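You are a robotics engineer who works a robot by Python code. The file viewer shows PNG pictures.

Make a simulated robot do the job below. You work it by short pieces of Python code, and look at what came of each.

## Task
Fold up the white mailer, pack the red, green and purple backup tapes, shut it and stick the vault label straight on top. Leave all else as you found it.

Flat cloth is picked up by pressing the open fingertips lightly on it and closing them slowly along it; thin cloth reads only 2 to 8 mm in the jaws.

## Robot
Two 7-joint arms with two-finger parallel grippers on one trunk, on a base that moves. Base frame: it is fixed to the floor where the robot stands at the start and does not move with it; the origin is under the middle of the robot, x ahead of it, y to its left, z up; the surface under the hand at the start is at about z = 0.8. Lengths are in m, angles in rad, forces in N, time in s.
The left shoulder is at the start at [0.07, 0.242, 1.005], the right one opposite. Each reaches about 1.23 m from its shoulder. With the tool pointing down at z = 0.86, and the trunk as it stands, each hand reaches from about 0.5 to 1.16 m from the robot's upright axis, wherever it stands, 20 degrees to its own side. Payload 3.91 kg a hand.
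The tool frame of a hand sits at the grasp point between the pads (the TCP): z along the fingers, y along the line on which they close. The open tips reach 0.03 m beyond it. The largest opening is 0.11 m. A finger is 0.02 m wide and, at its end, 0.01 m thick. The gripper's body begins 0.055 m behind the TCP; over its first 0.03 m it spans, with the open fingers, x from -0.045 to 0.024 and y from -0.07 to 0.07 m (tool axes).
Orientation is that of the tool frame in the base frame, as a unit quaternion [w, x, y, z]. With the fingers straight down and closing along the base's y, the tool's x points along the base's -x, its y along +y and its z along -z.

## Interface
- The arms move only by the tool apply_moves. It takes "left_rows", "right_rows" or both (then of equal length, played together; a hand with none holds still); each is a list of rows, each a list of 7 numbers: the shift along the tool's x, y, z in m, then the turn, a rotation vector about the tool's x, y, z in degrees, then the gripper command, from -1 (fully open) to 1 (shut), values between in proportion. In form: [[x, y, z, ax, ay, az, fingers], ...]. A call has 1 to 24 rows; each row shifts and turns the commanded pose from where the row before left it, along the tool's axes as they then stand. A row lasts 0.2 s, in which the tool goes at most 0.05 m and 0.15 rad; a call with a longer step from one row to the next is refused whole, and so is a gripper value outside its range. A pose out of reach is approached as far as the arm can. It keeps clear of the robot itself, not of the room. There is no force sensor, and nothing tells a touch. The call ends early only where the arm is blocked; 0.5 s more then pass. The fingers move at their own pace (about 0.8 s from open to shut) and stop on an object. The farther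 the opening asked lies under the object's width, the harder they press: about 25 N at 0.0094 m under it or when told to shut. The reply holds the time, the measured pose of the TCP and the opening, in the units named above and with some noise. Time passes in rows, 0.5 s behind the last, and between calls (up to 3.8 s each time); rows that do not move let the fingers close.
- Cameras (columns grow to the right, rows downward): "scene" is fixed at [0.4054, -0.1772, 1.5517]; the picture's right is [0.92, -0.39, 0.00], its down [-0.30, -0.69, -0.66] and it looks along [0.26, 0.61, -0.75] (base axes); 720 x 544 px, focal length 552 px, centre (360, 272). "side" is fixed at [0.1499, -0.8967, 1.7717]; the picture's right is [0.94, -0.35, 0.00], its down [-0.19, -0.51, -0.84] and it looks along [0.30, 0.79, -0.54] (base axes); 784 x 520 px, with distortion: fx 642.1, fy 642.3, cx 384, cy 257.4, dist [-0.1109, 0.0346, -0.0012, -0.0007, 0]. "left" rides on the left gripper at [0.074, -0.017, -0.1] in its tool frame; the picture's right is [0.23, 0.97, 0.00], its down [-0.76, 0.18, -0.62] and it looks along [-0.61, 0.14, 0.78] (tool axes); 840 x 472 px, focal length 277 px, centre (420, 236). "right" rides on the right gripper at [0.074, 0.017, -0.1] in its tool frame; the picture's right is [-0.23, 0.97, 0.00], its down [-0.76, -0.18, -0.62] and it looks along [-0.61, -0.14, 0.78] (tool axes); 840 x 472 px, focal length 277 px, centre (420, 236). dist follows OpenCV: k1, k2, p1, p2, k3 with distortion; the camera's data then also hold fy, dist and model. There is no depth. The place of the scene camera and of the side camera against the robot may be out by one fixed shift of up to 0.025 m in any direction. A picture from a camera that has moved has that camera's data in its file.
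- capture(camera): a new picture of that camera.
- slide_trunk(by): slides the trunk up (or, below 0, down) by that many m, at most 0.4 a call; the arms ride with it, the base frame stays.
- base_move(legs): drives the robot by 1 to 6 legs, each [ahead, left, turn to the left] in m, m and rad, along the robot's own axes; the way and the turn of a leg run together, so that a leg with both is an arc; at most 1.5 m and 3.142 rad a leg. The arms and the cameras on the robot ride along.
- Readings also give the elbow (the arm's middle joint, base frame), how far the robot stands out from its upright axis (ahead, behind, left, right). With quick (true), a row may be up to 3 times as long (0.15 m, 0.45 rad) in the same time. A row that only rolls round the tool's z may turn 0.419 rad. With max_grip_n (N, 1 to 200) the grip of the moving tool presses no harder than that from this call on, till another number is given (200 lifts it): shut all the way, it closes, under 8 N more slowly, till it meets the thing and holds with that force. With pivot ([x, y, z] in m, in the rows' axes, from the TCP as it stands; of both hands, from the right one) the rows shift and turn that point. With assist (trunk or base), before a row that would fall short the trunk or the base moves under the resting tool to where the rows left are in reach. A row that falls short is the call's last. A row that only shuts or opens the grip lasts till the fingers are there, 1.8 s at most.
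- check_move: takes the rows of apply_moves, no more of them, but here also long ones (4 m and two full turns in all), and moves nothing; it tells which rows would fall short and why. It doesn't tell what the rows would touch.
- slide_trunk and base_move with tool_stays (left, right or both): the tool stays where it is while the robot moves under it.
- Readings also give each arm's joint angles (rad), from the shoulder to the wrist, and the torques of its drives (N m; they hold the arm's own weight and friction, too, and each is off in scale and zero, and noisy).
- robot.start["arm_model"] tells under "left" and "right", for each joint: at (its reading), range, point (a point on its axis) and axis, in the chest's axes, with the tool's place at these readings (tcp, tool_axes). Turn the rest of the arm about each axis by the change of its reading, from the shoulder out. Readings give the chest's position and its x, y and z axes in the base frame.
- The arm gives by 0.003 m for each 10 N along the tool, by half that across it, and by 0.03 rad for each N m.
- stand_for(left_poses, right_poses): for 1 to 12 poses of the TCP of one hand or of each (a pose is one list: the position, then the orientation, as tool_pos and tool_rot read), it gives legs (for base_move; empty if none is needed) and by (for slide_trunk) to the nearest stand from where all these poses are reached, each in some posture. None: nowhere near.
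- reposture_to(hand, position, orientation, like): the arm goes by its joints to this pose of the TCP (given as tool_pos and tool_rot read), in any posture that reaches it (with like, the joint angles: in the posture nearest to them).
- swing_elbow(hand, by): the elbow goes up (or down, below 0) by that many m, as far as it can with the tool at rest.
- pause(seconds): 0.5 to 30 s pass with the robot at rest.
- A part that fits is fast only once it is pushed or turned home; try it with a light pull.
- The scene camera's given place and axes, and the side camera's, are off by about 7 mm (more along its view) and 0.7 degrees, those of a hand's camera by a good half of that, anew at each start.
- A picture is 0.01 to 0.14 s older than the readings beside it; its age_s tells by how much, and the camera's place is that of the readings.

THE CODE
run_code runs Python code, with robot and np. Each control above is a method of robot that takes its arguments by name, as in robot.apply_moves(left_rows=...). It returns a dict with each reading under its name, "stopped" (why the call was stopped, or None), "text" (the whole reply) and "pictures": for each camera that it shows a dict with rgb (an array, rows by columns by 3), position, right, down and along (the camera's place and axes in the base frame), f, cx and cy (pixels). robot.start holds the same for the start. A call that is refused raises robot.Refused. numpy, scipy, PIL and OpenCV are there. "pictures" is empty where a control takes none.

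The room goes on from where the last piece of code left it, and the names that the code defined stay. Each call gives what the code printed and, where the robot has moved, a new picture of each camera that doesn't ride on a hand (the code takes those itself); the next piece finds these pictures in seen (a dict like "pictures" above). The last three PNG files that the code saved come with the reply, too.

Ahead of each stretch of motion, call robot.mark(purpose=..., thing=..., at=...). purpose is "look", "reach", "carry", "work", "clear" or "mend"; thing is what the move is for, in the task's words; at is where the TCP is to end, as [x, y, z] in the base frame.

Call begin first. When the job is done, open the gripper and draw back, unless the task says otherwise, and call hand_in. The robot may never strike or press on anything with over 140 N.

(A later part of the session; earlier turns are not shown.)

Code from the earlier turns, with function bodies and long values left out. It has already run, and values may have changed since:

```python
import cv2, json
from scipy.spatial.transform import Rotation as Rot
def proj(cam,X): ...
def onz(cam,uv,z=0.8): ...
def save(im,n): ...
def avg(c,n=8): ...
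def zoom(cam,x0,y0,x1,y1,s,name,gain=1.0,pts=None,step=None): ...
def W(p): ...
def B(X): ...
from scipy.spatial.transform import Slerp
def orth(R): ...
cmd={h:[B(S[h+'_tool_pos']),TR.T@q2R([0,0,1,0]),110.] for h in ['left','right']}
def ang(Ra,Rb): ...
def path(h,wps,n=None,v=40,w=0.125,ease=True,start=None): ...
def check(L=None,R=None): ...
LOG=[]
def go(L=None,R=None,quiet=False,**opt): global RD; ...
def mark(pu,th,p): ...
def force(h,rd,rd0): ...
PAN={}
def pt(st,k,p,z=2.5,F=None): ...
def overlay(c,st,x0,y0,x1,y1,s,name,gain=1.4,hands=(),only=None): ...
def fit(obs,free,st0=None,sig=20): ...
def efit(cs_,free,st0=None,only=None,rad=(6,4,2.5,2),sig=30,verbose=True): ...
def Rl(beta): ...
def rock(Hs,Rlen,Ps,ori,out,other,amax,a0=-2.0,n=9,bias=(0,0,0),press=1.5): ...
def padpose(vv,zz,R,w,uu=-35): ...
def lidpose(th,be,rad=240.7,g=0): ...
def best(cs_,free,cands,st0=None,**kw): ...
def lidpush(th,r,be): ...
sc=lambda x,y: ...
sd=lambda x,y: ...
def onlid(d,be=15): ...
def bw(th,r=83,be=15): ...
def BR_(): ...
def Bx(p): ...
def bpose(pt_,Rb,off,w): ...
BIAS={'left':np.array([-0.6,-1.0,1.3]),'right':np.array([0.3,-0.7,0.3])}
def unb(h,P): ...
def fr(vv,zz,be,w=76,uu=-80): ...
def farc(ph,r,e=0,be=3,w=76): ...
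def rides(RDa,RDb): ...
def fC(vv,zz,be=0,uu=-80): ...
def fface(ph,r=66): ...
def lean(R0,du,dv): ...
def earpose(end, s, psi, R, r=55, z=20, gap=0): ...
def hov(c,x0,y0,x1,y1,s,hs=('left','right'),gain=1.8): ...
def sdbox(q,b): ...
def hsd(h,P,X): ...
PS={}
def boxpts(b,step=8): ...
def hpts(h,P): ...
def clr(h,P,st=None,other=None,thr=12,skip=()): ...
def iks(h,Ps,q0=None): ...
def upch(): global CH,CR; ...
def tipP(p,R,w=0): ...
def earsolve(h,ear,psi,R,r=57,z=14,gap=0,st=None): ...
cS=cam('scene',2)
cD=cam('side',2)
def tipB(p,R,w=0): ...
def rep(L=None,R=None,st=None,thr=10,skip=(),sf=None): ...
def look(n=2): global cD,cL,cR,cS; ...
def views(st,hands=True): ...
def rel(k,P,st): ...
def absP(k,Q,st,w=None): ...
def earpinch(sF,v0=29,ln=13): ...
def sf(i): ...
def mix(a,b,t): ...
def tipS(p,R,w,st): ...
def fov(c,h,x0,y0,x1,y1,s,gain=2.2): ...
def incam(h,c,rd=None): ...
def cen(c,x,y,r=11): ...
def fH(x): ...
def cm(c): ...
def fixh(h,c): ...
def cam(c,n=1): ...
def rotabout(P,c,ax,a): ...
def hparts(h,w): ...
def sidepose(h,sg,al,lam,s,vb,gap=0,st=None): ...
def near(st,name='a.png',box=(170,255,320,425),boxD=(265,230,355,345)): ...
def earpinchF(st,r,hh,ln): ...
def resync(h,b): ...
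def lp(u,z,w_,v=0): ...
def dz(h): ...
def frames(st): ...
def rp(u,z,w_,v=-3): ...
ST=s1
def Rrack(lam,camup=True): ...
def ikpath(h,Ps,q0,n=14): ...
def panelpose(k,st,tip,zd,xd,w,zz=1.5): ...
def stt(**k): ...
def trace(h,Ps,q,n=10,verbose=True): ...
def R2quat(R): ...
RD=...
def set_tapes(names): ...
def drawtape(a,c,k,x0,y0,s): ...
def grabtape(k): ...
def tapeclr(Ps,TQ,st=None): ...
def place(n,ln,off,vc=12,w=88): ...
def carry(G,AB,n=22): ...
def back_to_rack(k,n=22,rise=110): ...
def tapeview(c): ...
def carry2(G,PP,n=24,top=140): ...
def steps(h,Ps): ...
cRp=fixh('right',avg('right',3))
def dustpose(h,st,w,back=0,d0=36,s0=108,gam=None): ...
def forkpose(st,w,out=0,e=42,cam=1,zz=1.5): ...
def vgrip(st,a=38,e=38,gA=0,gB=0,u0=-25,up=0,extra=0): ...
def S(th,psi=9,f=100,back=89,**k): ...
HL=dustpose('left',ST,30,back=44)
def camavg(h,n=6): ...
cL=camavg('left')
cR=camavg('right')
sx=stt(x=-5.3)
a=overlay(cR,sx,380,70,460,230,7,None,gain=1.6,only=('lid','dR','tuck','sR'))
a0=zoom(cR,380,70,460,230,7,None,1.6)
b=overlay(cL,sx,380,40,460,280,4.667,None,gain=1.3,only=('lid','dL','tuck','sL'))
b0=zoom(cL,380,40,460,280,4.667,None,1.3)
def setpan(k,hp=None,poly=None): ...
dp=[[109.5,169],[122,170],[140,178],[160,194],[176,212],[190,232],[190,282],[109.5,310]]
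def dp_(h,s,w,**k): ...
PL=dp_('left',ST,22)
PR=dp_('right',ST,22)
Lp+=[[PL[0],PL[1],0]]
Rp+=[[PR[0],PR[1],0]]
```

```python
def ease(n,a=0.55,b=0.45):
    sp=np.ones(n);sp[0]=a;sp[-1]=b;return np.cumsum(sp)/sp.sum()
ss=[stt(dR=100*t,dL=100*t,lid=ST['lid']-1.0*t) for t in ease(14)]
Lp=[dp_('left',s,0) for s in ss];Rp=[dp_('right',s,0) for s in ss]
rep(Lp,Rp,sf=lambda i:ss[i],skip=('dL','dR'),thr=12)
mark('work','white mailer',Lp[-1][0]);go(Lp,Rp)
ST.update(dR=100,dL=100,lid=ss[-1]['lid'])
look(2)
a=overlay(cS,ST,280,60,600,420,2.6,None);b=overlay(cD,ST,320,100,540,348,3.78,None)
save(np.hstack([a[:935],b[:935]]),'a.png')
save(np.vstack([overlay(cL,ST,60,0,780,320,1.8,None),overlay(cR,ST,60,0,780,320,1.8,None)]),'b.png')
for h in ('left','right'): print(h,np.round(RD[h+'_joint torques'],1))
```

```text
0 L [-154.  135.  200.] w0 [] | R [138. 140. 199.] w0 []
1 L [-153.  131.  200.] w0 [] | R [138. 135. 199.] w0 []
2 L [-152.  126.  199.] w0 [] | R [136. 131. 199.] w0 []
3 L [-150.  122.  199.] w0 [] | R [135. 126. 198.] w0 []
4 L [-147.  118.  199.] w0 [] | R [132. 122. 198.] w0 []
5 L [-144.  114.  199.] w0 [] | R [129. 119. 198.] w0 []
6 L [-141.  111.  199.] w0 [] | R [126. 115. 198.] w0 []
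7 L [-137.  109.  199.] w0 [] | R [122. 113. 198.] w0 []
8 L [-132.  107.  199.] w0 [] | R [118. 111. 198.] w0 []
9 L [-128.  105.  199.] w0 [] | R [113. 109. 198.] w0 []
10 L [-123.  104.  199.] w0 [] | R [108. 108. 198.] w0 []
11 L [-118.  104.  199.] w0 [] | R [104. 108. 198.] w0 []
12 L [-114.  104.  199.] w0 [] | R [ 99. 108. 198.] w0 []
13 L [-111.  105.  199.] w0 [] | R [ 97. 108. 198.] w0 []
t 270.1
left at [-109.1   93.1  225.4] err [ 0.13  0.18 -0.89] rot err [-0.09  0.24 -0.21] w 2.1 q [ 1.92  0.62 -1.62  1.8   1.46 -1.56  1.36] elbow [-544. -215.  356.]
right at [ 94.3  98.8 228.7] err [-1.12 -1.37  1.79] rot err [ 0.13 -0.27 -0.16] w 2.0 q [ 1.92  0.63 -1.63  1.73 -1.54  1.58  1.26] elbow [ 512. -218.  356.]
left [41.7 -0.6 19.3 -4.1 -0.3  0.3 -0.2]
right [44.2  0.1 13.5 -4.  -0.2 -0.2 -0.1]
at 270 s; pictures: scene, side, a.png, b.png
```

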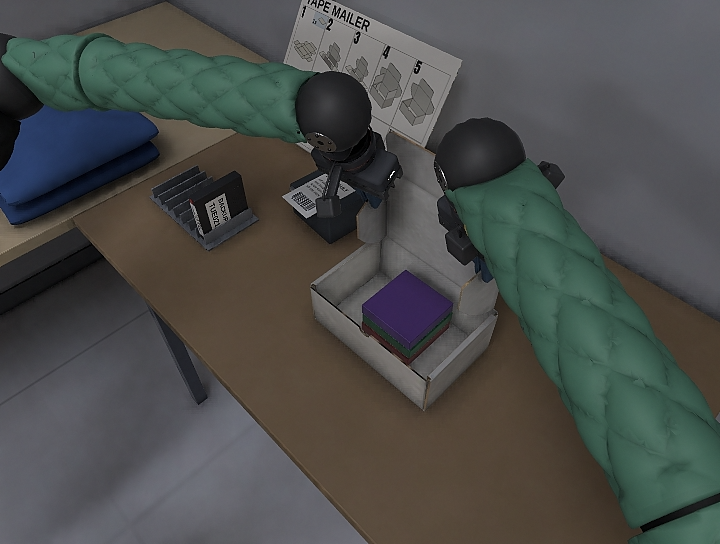

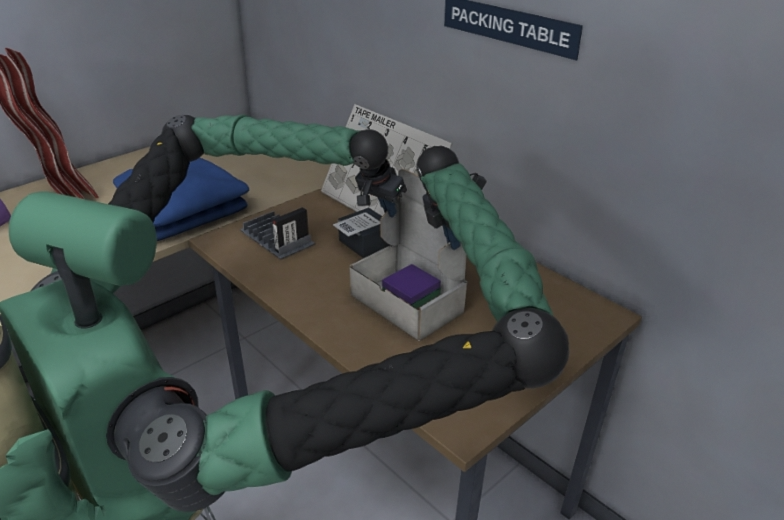

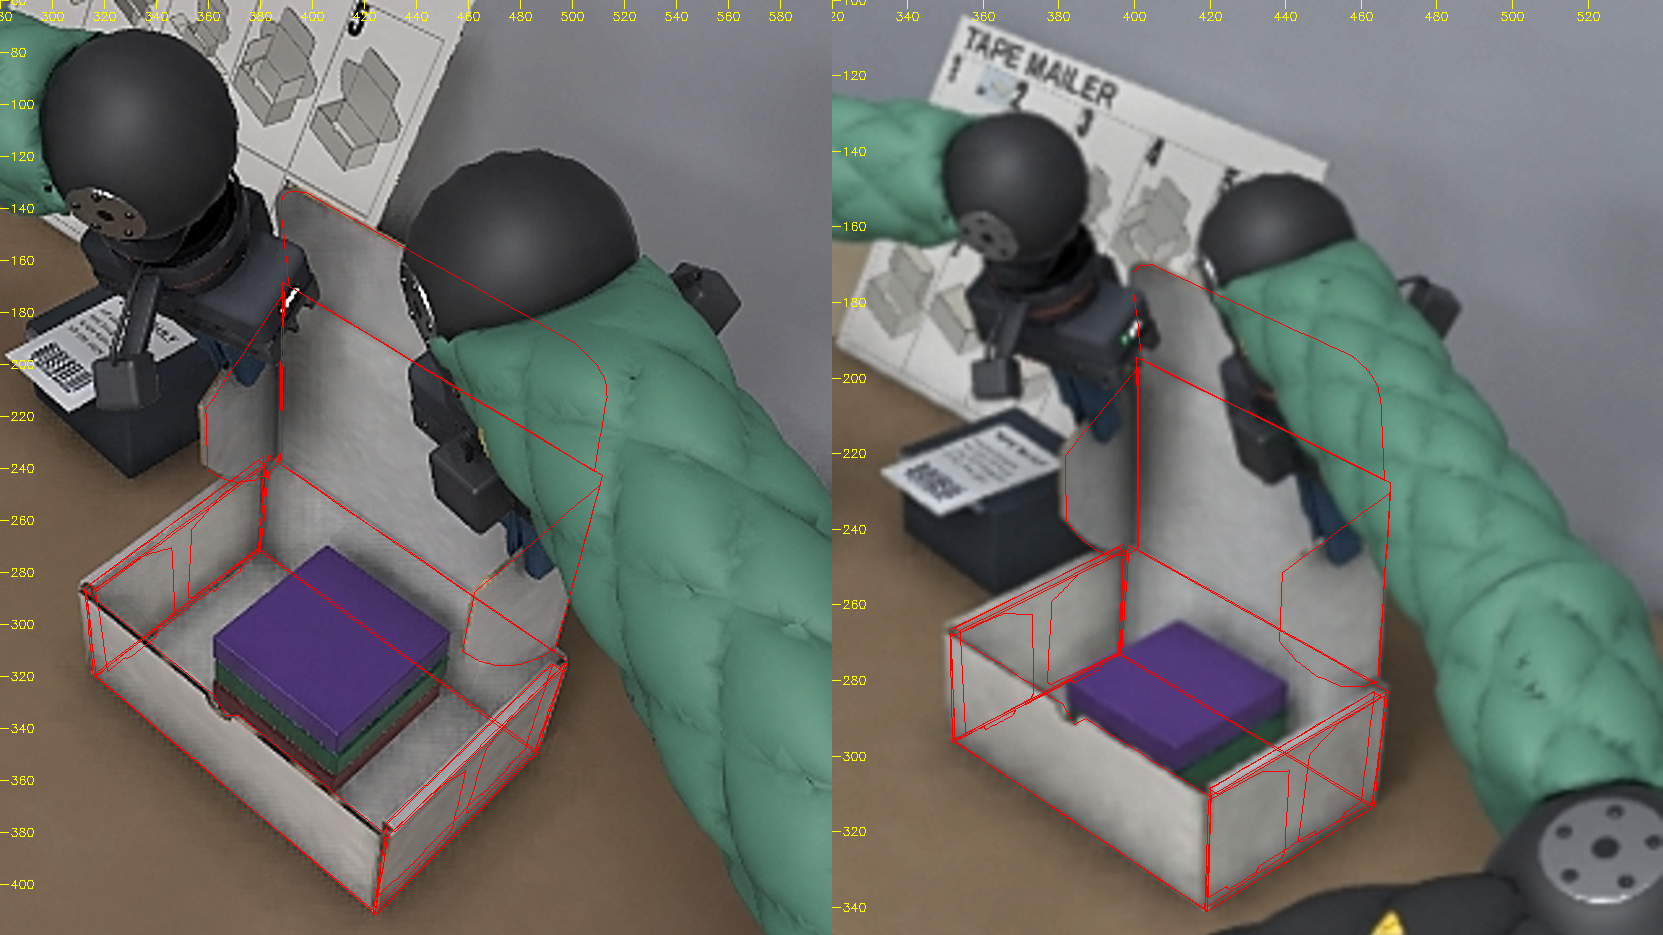

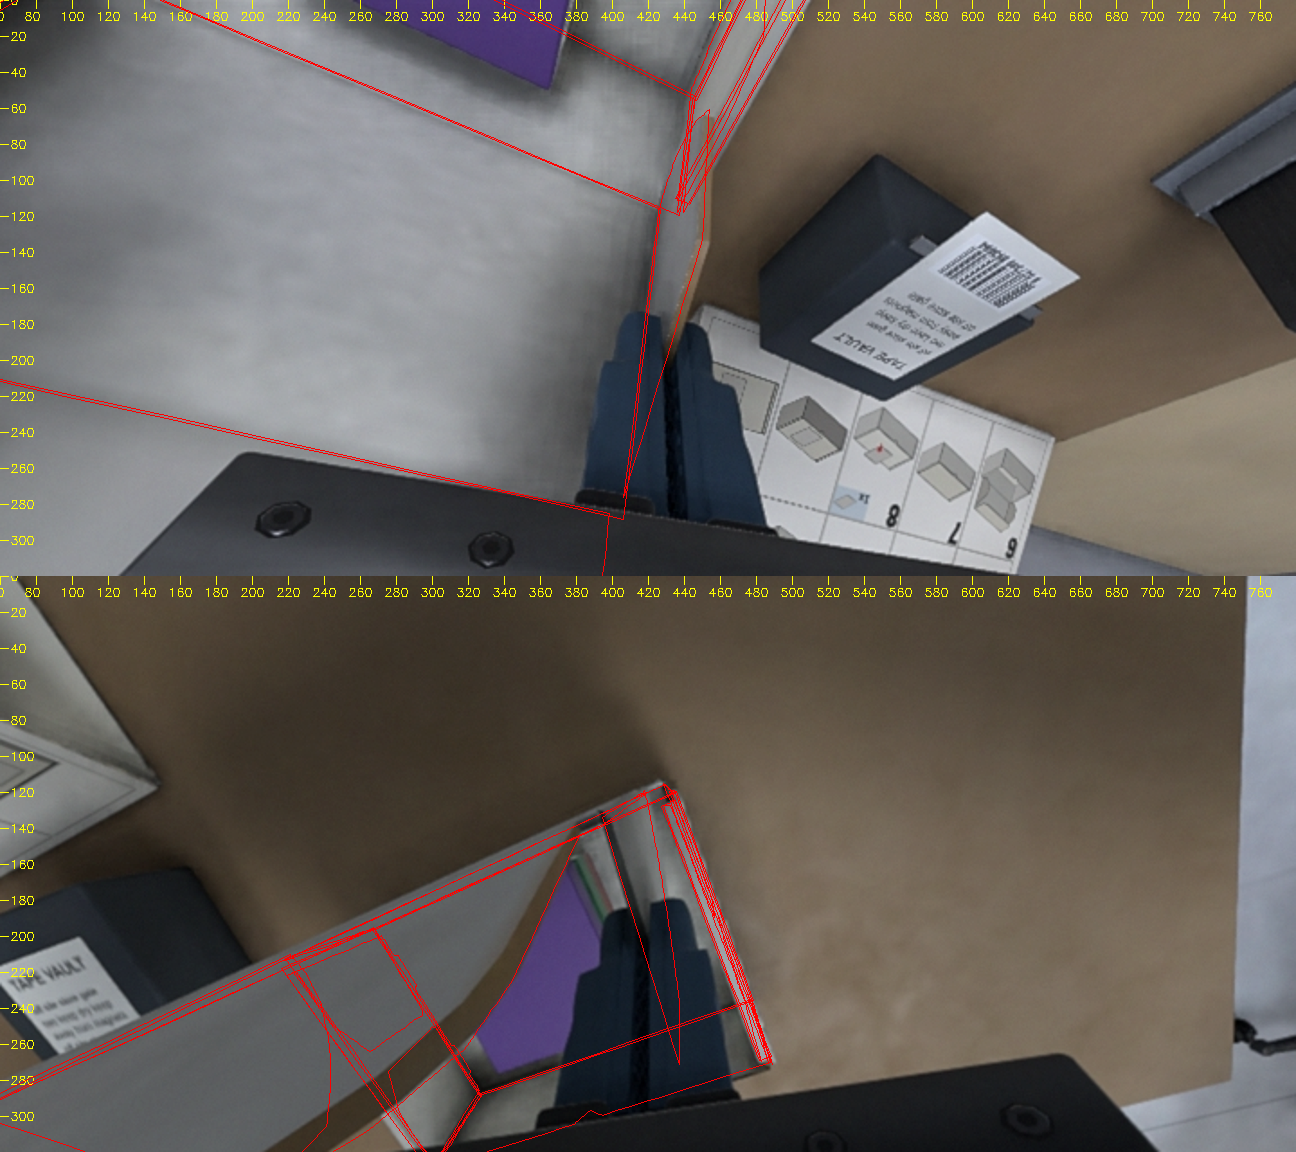

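```python
cLlab=cL
th0=180-ST['back']-ST['lid'];b0=ST['back']
ss=[S(th0+(33-th0)*t,psi=7.7,f=100-4*max(0,t-0.5)/0.5,back=b0+(88.7-b0)*min(1,t/0.4)) for t in ease(10)]
Lp=[dp_('left',s,0) for s in ss];Rp=[dp_('right',s,0) for s in ss]
rep(Lp,Rp,sf=lambda i:ss[i],skip=('dL','dR'),thr=12)
r=check(Lp,Rp)
if 'every row is in reach' in r['text']:
    mark('work','white mailer',Lp[-1][0]);go(Lp,Rp)
    ST.update(ss[-1])
    look(2)
    a=overlay(cS,ST,240,120,560,440,2.9,None);b=overlay(cD,ST,290,160,510,380,4.22,None)
    save(np.hstack([a[:928],b[:928]]),'a.png')
    save(np.vstack([overlay(cL,ST,60,0,780,320,1.8,None),overlay(cR,ST,60,0,780,320,1.8,None)]),'b.png')
    for h in ('left','right'): print(h,np.round(RD[h+'_joint torques'],1))
```

```text
0 L [-111.   98.  196.] w0 [] | R [ 97. 101. 196.] w0 []
1 L [-111.   86.  191.] w0 [] | R [ 97.  90. 190.] w0 []
2 L [-111.   75.  185.] w0 [] | R [ 97.  78. 184.] w0 []
3 L [-111.   64.  177.] w0 [] | R [ 97.  68. 176.] w0 []
4 L [-111.   56.  168.] w0 [] | R [ 97.  59. 168.] w0 []
5 L [-111.   48.  159.] w0 [] | R [ 98.  51. 158.] w0 []
6 L [-112.   41.  149.] w0 [] | R [ 99.  45. 148.] w0 []
7 L [-112.   36.  138.] w0 [] | R [ 99.  39. 137.] w0 []
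8 L [-113.   32.  126.] w0 [] | R [100.  35. 125.] w0 []
9 L [-113.   30.  121.] w0 [] | R [100.  33. 120.] w0 []
every row is in reach
t 272.7
left at [-110.1    0.6  126.5] err [ 1.1  -0.03 -0.25] rot err [0.3  0.24 0.15] w 2.1 q [ 1.82  0.71 -1.91  2.33  0.2  -1.59  1.92] elbow [-586. -225.  294.]
right at [ 98.6   4.4 130.9] err [-1.15 -0.72  0.93] rot err [ 0.87 -0.18 -0.05] w 2.0 q [ 1.82  0.78 -1.85  2.33 -2.79  1.47  1.84] elbow [ 581. -250.  290.]
left [36.  -2.5 17.1 -0.1  0.   0.3 -0.3]
right [35.  -1.3 10.3  0.3  0.1  0.  -0. ]
at 273 s; pictures: scene, side, a.png, b.png
```

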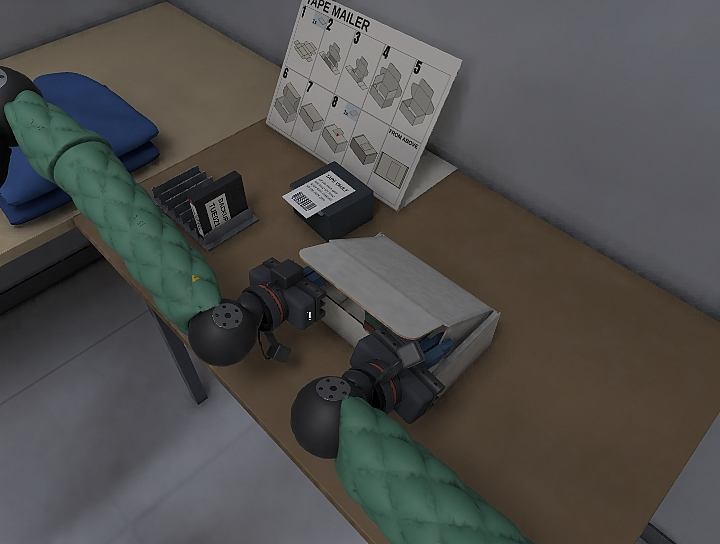

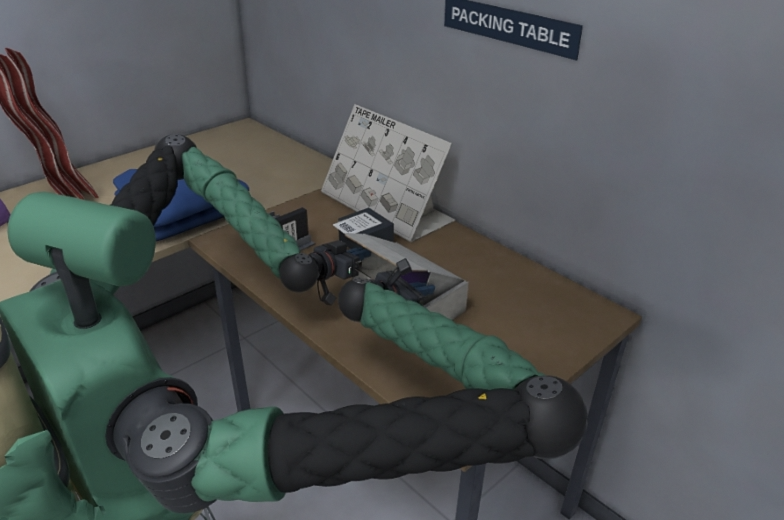

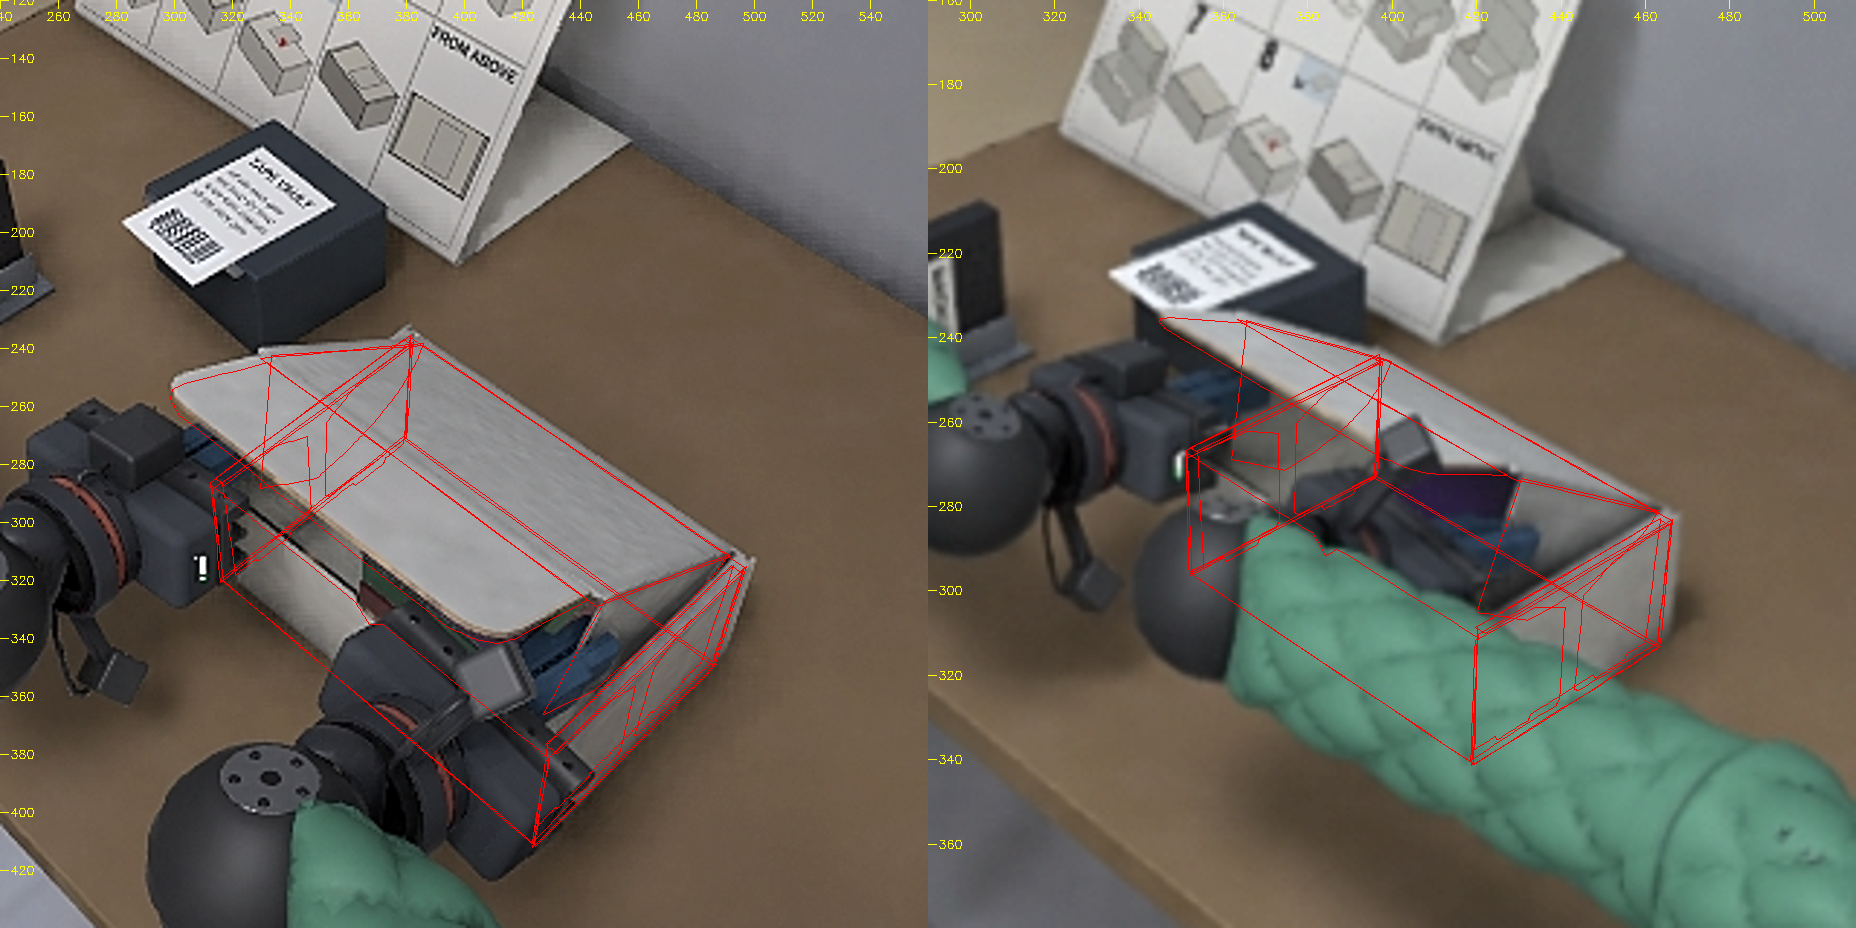

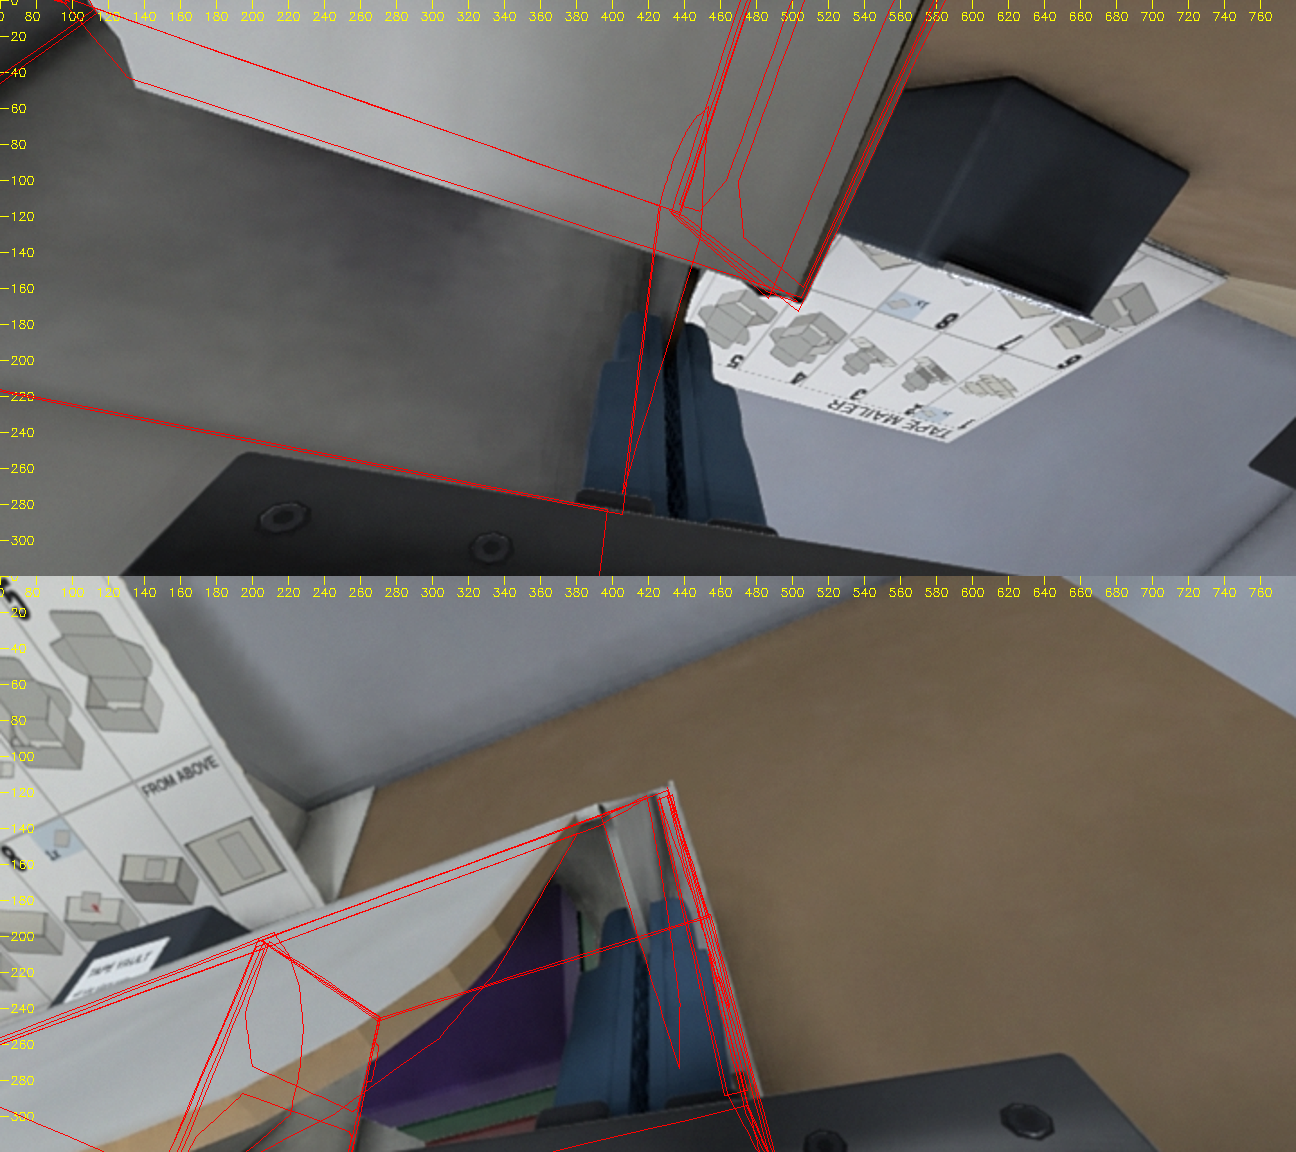

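```python
def forkpose(st,w,out=0,e=42,cam=-1,zz=1.5): return panelpose('tuck',st,(104-21+out,317+e),(-1,0,0),(0,cam,0),w,zz)
P0_=cmd['right'];FK=unb('right',forkpose(ST,26));FK1=unb('right',forkpose(ST,30,out=48))
S_=Slerp([0,1],Rot.from_matrix([P0_[1],FK[1]]));print(np.degrees(ang(P0_[1],FK[1])))
o=[P0_[0],P0_[1],14];zt=P0_[1][:,2]
Rp=[o]+path('right',[(P0_[0]-36*zt,P0_[1],14),(P0_[0]-58*zt+[55,0,0],S_(0.10).as_matrix(),20),(np.array([205,-52,165.]),S_(0.5).as_matrix(),30),(FK1[0],S_(0.96).as_matrix(),30),FK],n=23,start=o,w=0.135,v=30)
sx=stt(dR=91)
print(*steps('right',Rp),sep='\n');rep(None,Rp,st=sx,thr=15)
K=iks('right',Rp)
for k_ in K[::3]+[K[-1]]: print(k_[0].round(2),k_[3].round(0))
check(None,Rp);
```

```text
121.06927878313269
[ 0. 16. 21. 24. 30. 13. 11. 10.  8.  7.  5.  4.  2.  4.  6.  7.  8.  9. 10. 10. 10. 13. 27. 13.]
[0.    0.    0.009 0.089 0.089 0.106 0.112 0.112 0.112 0.112 0.112 0.112 0.112 0.112 0.112 0.112 0.112 0.112 0.112 0.112 0.112 0.079 0.044 0.02 ]
0 R [100.  33. 120.] w14 ['dR/tip+ 1.8']
1 R [100.  18. 126.] w14 ['dR/tip+ 1.6']
2 R [100.  -2. 132.] w14 ['dR/tip+ 14.5']
3 R [119. -14. 134.] w17 []
4 R [147. -22. 136.] w19 []
5 R [157. -24. 137.] w21 []
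6 R [165. -26. 138.] w22 []
7 R [173. -28. 139.] w24 []
8 R [178. -29. 140.] w25 []
9 R [183. -31. 142.] w26 []
10 R [185. -33. 144.] w28 []
11 R [186. -35. 146.] w29 []
12 R [185. -37. 149.] w30 []
13 R [182. -37. 153.] w30 []
14 R [178. -35. 158.] w30 []
15 R [173. -32. 163.] w30 []
16 R [166. -29. 168.] w30 []
17 R [159. -25. 174.] w30 []
18 R [151. -21. 179.] w30 []
19 R [142. -19. 184.] w30 []
20 R [132. -18. 187.] w30 []
21 R [118. -18. 189.] w29 []
22 R [ 91. -19. 190.] w27 ['tuck/tip- 11.5']
23 R [ 78. -20. 190.] w26 ['tuck/tip- 11.4']
[ 1.82  0.78 -1.86  2.31 -2.77  1.45  1.84] [ 583. -248.  290.]
[ 1.85  0.87 -1.83  2.42 -2.69  1.41  1.85] [ 620. -285.  294.]
[ 1.8   1.09 -1.71  2.41 -2.44  1.09  1.75] [ 691. -373.  260.]
[ 1.76  1.21 -1.63  2.34 -2.06  0.81  1.59] [ 721. -427.  241.]
[ 1.72  1.26 -1.59  2.25 -1.56  0.64  1.3 ] [ 731. -449.  229.]
[ 1.6   1.24 -1.49  2.15 -1.01  0.61  0.97] [ 727. -438.  211.]
[ 1.45  1.17 -1.36  2.04 -0.58  0.67  0.75] [ 712. -405.  178.]
[ 1.31  1.09 -1.25  1.97 -0.3   0.72  0.65] [ 690. -372.  139.]
[ 1.29  1.02 -1.25  1.98 -0.27  0.67  0.66] [ 671. -345.  126.]
every row is in reach
at 273 s; pictures: scene, side
```

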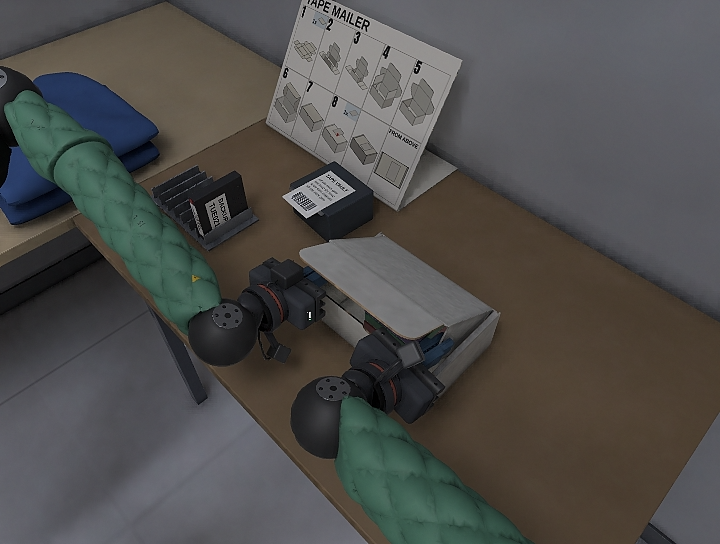

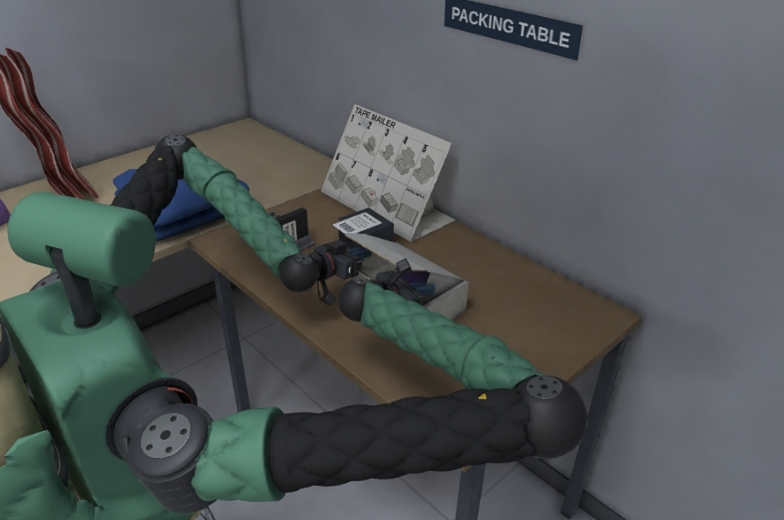

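```python
E=np.array([B(r['right_elbow']) for r in LOG if 'right_elbow' in r]);print(E[np.argsort(-E[:,0])[:6]].round(0))
a=zoom(cRp,0,0,420,472,2.2,None,1.2)
for p in [(731,-449,229),(800,-480,229),(731,-449,100),(731,-449,-800),(690,-372,139),(690,-372,-800),(620,-330,0)]:
    uv=proj(cRp,W(p));print(p,uv.round(0),proj(cD,W(p)).round(0));cv2.circle(a,(int(uv[0]*2.2),int(uv[1]*2.2)),5,(255,0,0),-1)
for uv in [(213,300),(130,320),(110,318),(295,305),(40,252),(115,308)]: print(uv,[B(onz(cRp,uv,z_)).round(0).tolist() for z_ in (0,0.45,0.9)])
save(a,'a.png')
```

```text
[[ 770. -618.  199.]
 [ 734. -458.  169.]
 [ 659. -328.  203.]
 [ 657. -328.  198.]
 [ 656. -329.  202.]
 [ 655. -327.  200.]]
(731, -449, 229) [176. 532.] [532. 604.]
(800, -480, 229) [186. 545.] [564. 666.]
(731, -449, 100) [222. 443.] [517. 654.]
(731, -449, -800) [333. 229.] [460. 840.]
(690, -372, 139) [234. 451.] [533. 580.]
(690, -372, -800) [345. 219.] [470. 796.]
(620, -330, 0) [270. 357.] [501. 580.]
(213, 300) [[998.0, -1280.0, -800.0], [688.0, -757.0, -350.0], [378.0, -234.0, 100.0]]
(130, 320) [[1021.0, -1840.0, -800.0], [702.0, -1104.0, -350.0], [384.0, -368.0, 100.0]]
(110, 318) [[978.0, -1939.0, -800.0], [676.0, -1165.0, -350.0], [374.0, -391.0, 100.0]]
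(295, 305) [[1146.0, -852.0, -800.0], [780.0, -492.0, -350.0], [413.0, -132.0, 100.0]]
(40, 252) [[506.0, -1914.0, -800.0], [384.0, -1149.0, -350.0], [261.0, -385.0, 100.0]]
(115, 308) [[918.0, -1850.0, -800.0], [639.0, -1110.0, -350.0], [359.0, -370.0, 100.0]]
at 273 s; pictures: a.png
```

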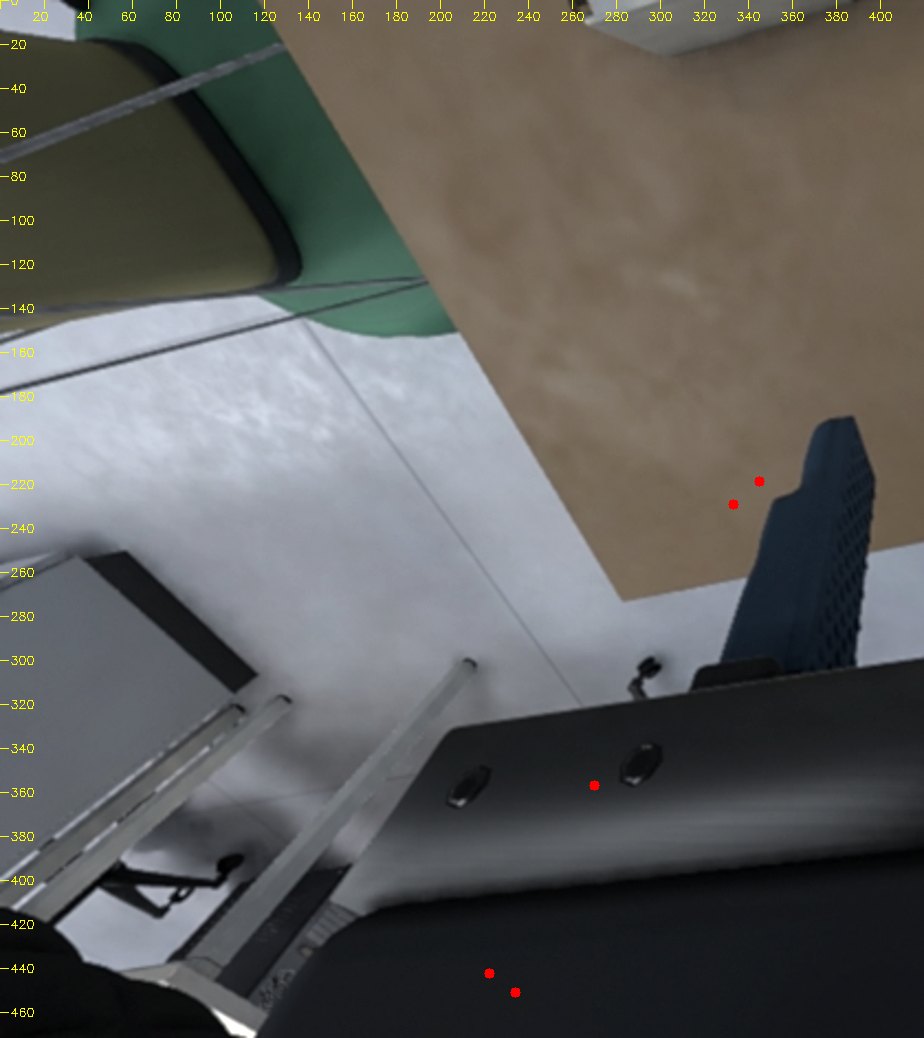

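```python
mark('reach','white mailer',FK[0]);go(None,Rp)
ST['dR']=89
look(2);cR=camavg('right',4)
print((cR['tool'][0]-cmd['right'][0]).round(2))
a=overlay(cS,ST,240,160,600,440,2.6,None);b=overlay(cD,ST,290,190,520,369,4.07,None)
save(np.hstack([a[:728],b[:728]]),'a.png')
save(overlay(cR,ST,160,0,680,320,2.6,None,hands=('right',)),'b.png')
```

```text
t 278.6
left at [-110.8    1.5  126.8] err [0.39 0.89 0.05] rot err [0.13 0.18 0.07] w 2.2 q [ 1.82  0.71 -1.92  2.33  0.2  -1.59  1.92] elbow [-582. -226.  294.]
right at [105.9 -19.7 190.7] err [-2.27 -0.4   0.22] rot err [ 0.21 -0.23 -0.25] w 26.3 q [ 1.38  1.04 -1.34  2.   -0.2   0.64  0.6 ] elbow [ 675. -350.  154.]
[-1.19 -0.44  0.8 ]
at 279 s; pictures: scene, side, a.png, b.png
```

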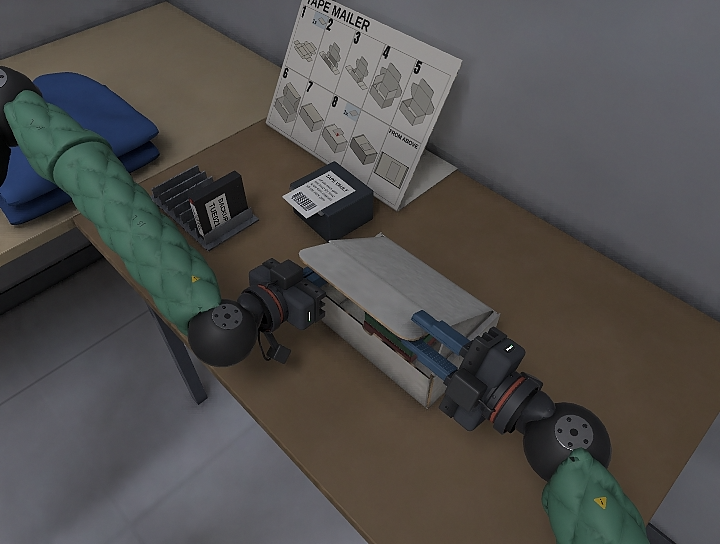

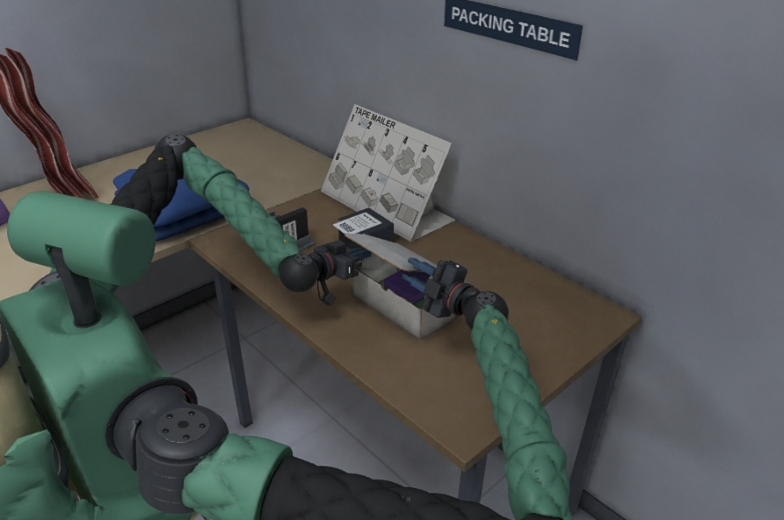

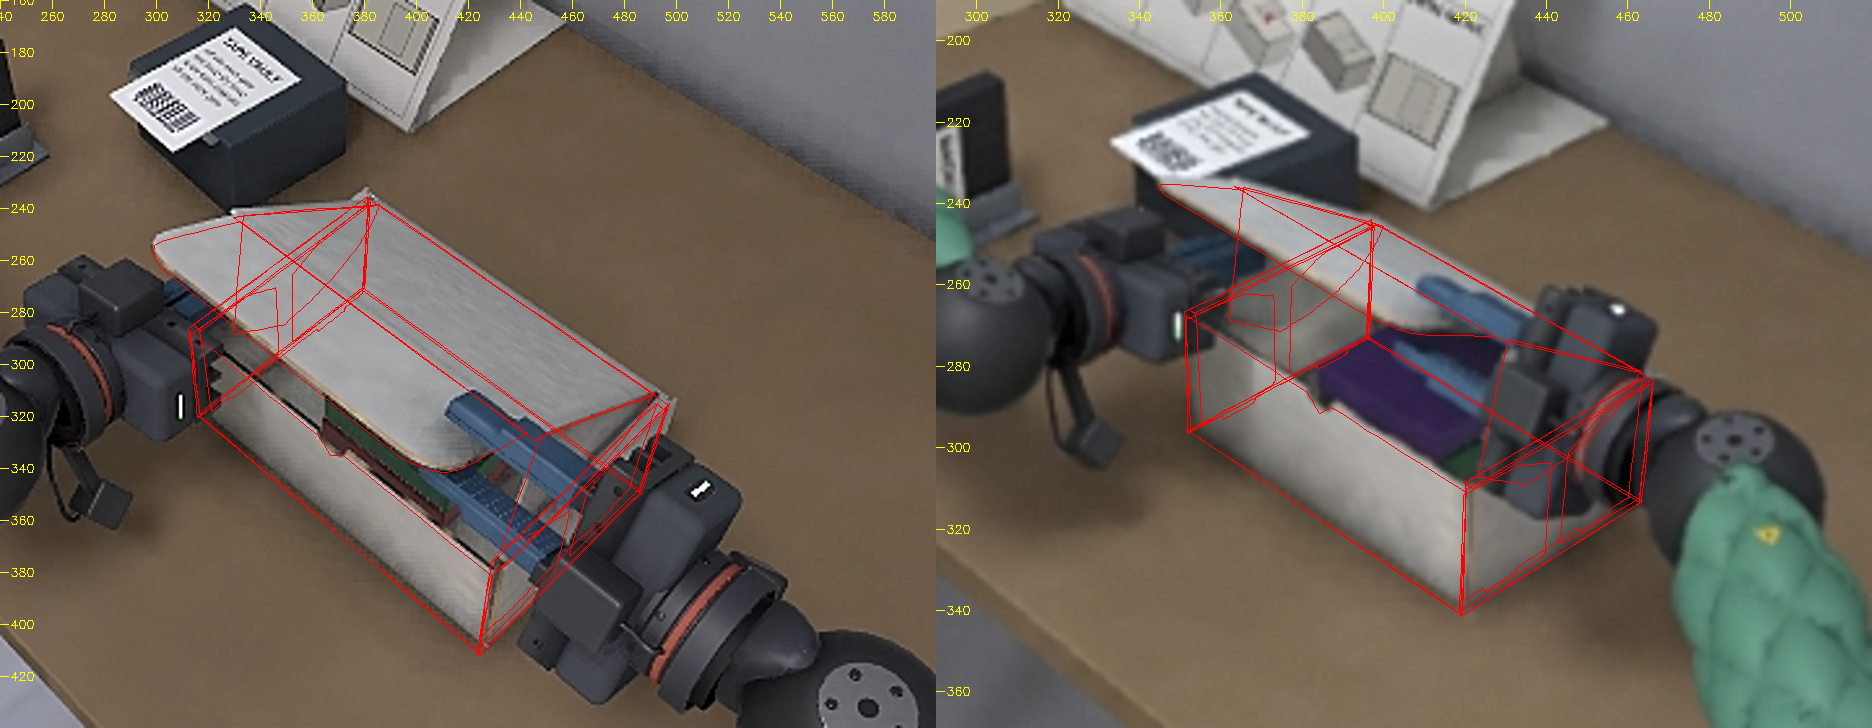

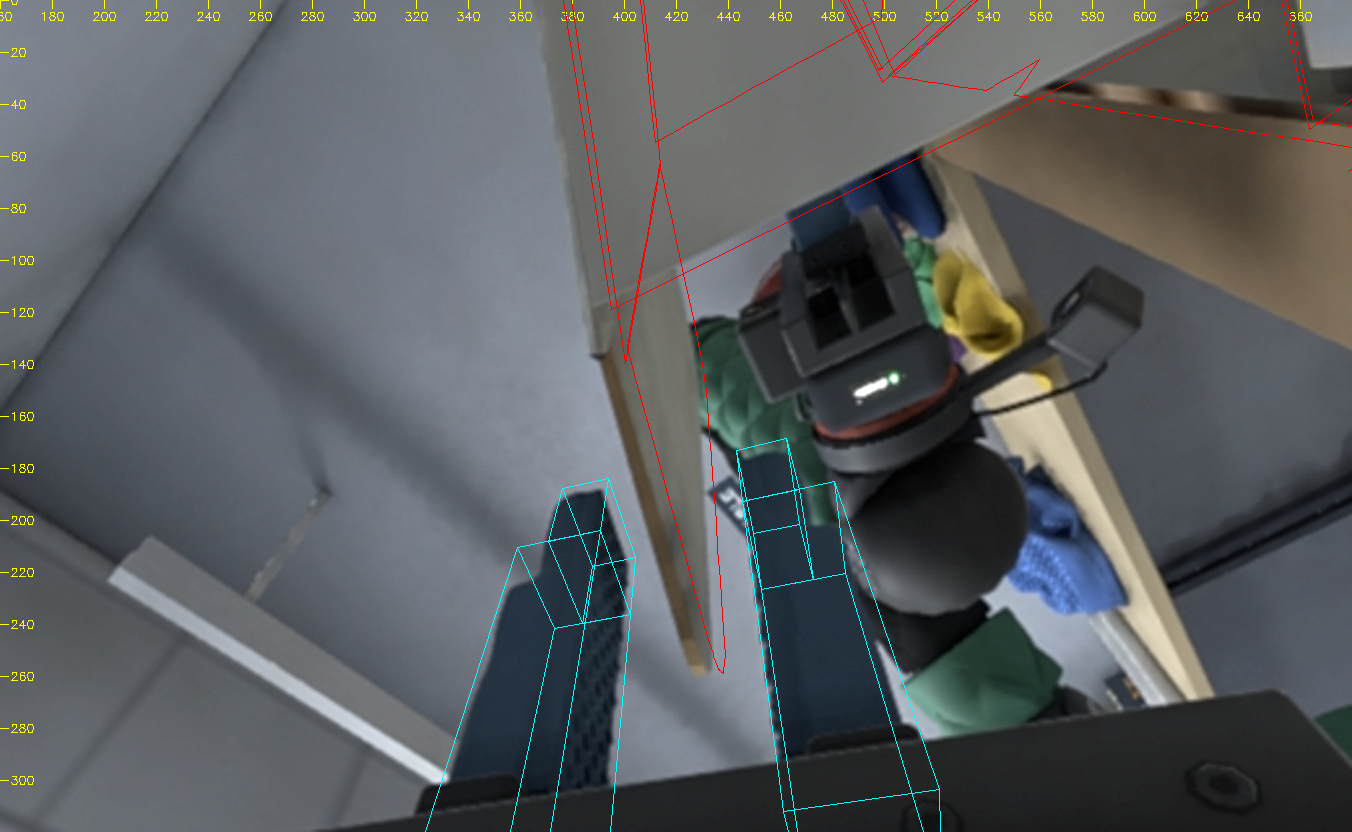

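```python
look(3);cR=camavg('right',5);cL=camavg('left',5)
# hand-picked points in the right hand camera
save(np.hstack([zoom(cR,360,0,460,270,4,None,1.5,step=10),zoom(cR,540,0,840,270,4,None,1.5,step=20)]),'a.png')
s2=efit([cS,cD],['x','y','yaw','back','lid','tuck'],only=('front','back','lid','tuck','oR','sR'))
save(overlay(cR,ST,500,0,840,200,4,None),'b.png')
```

```text
{'x': -8.0, 'y': 66.5, 'yaw': 0.3, 'back': 89.3, 'lid': 57.1, 'tuck': 9.9} [228, 188] med 0.45
at 279 s; pictures: a.png, b.png
```

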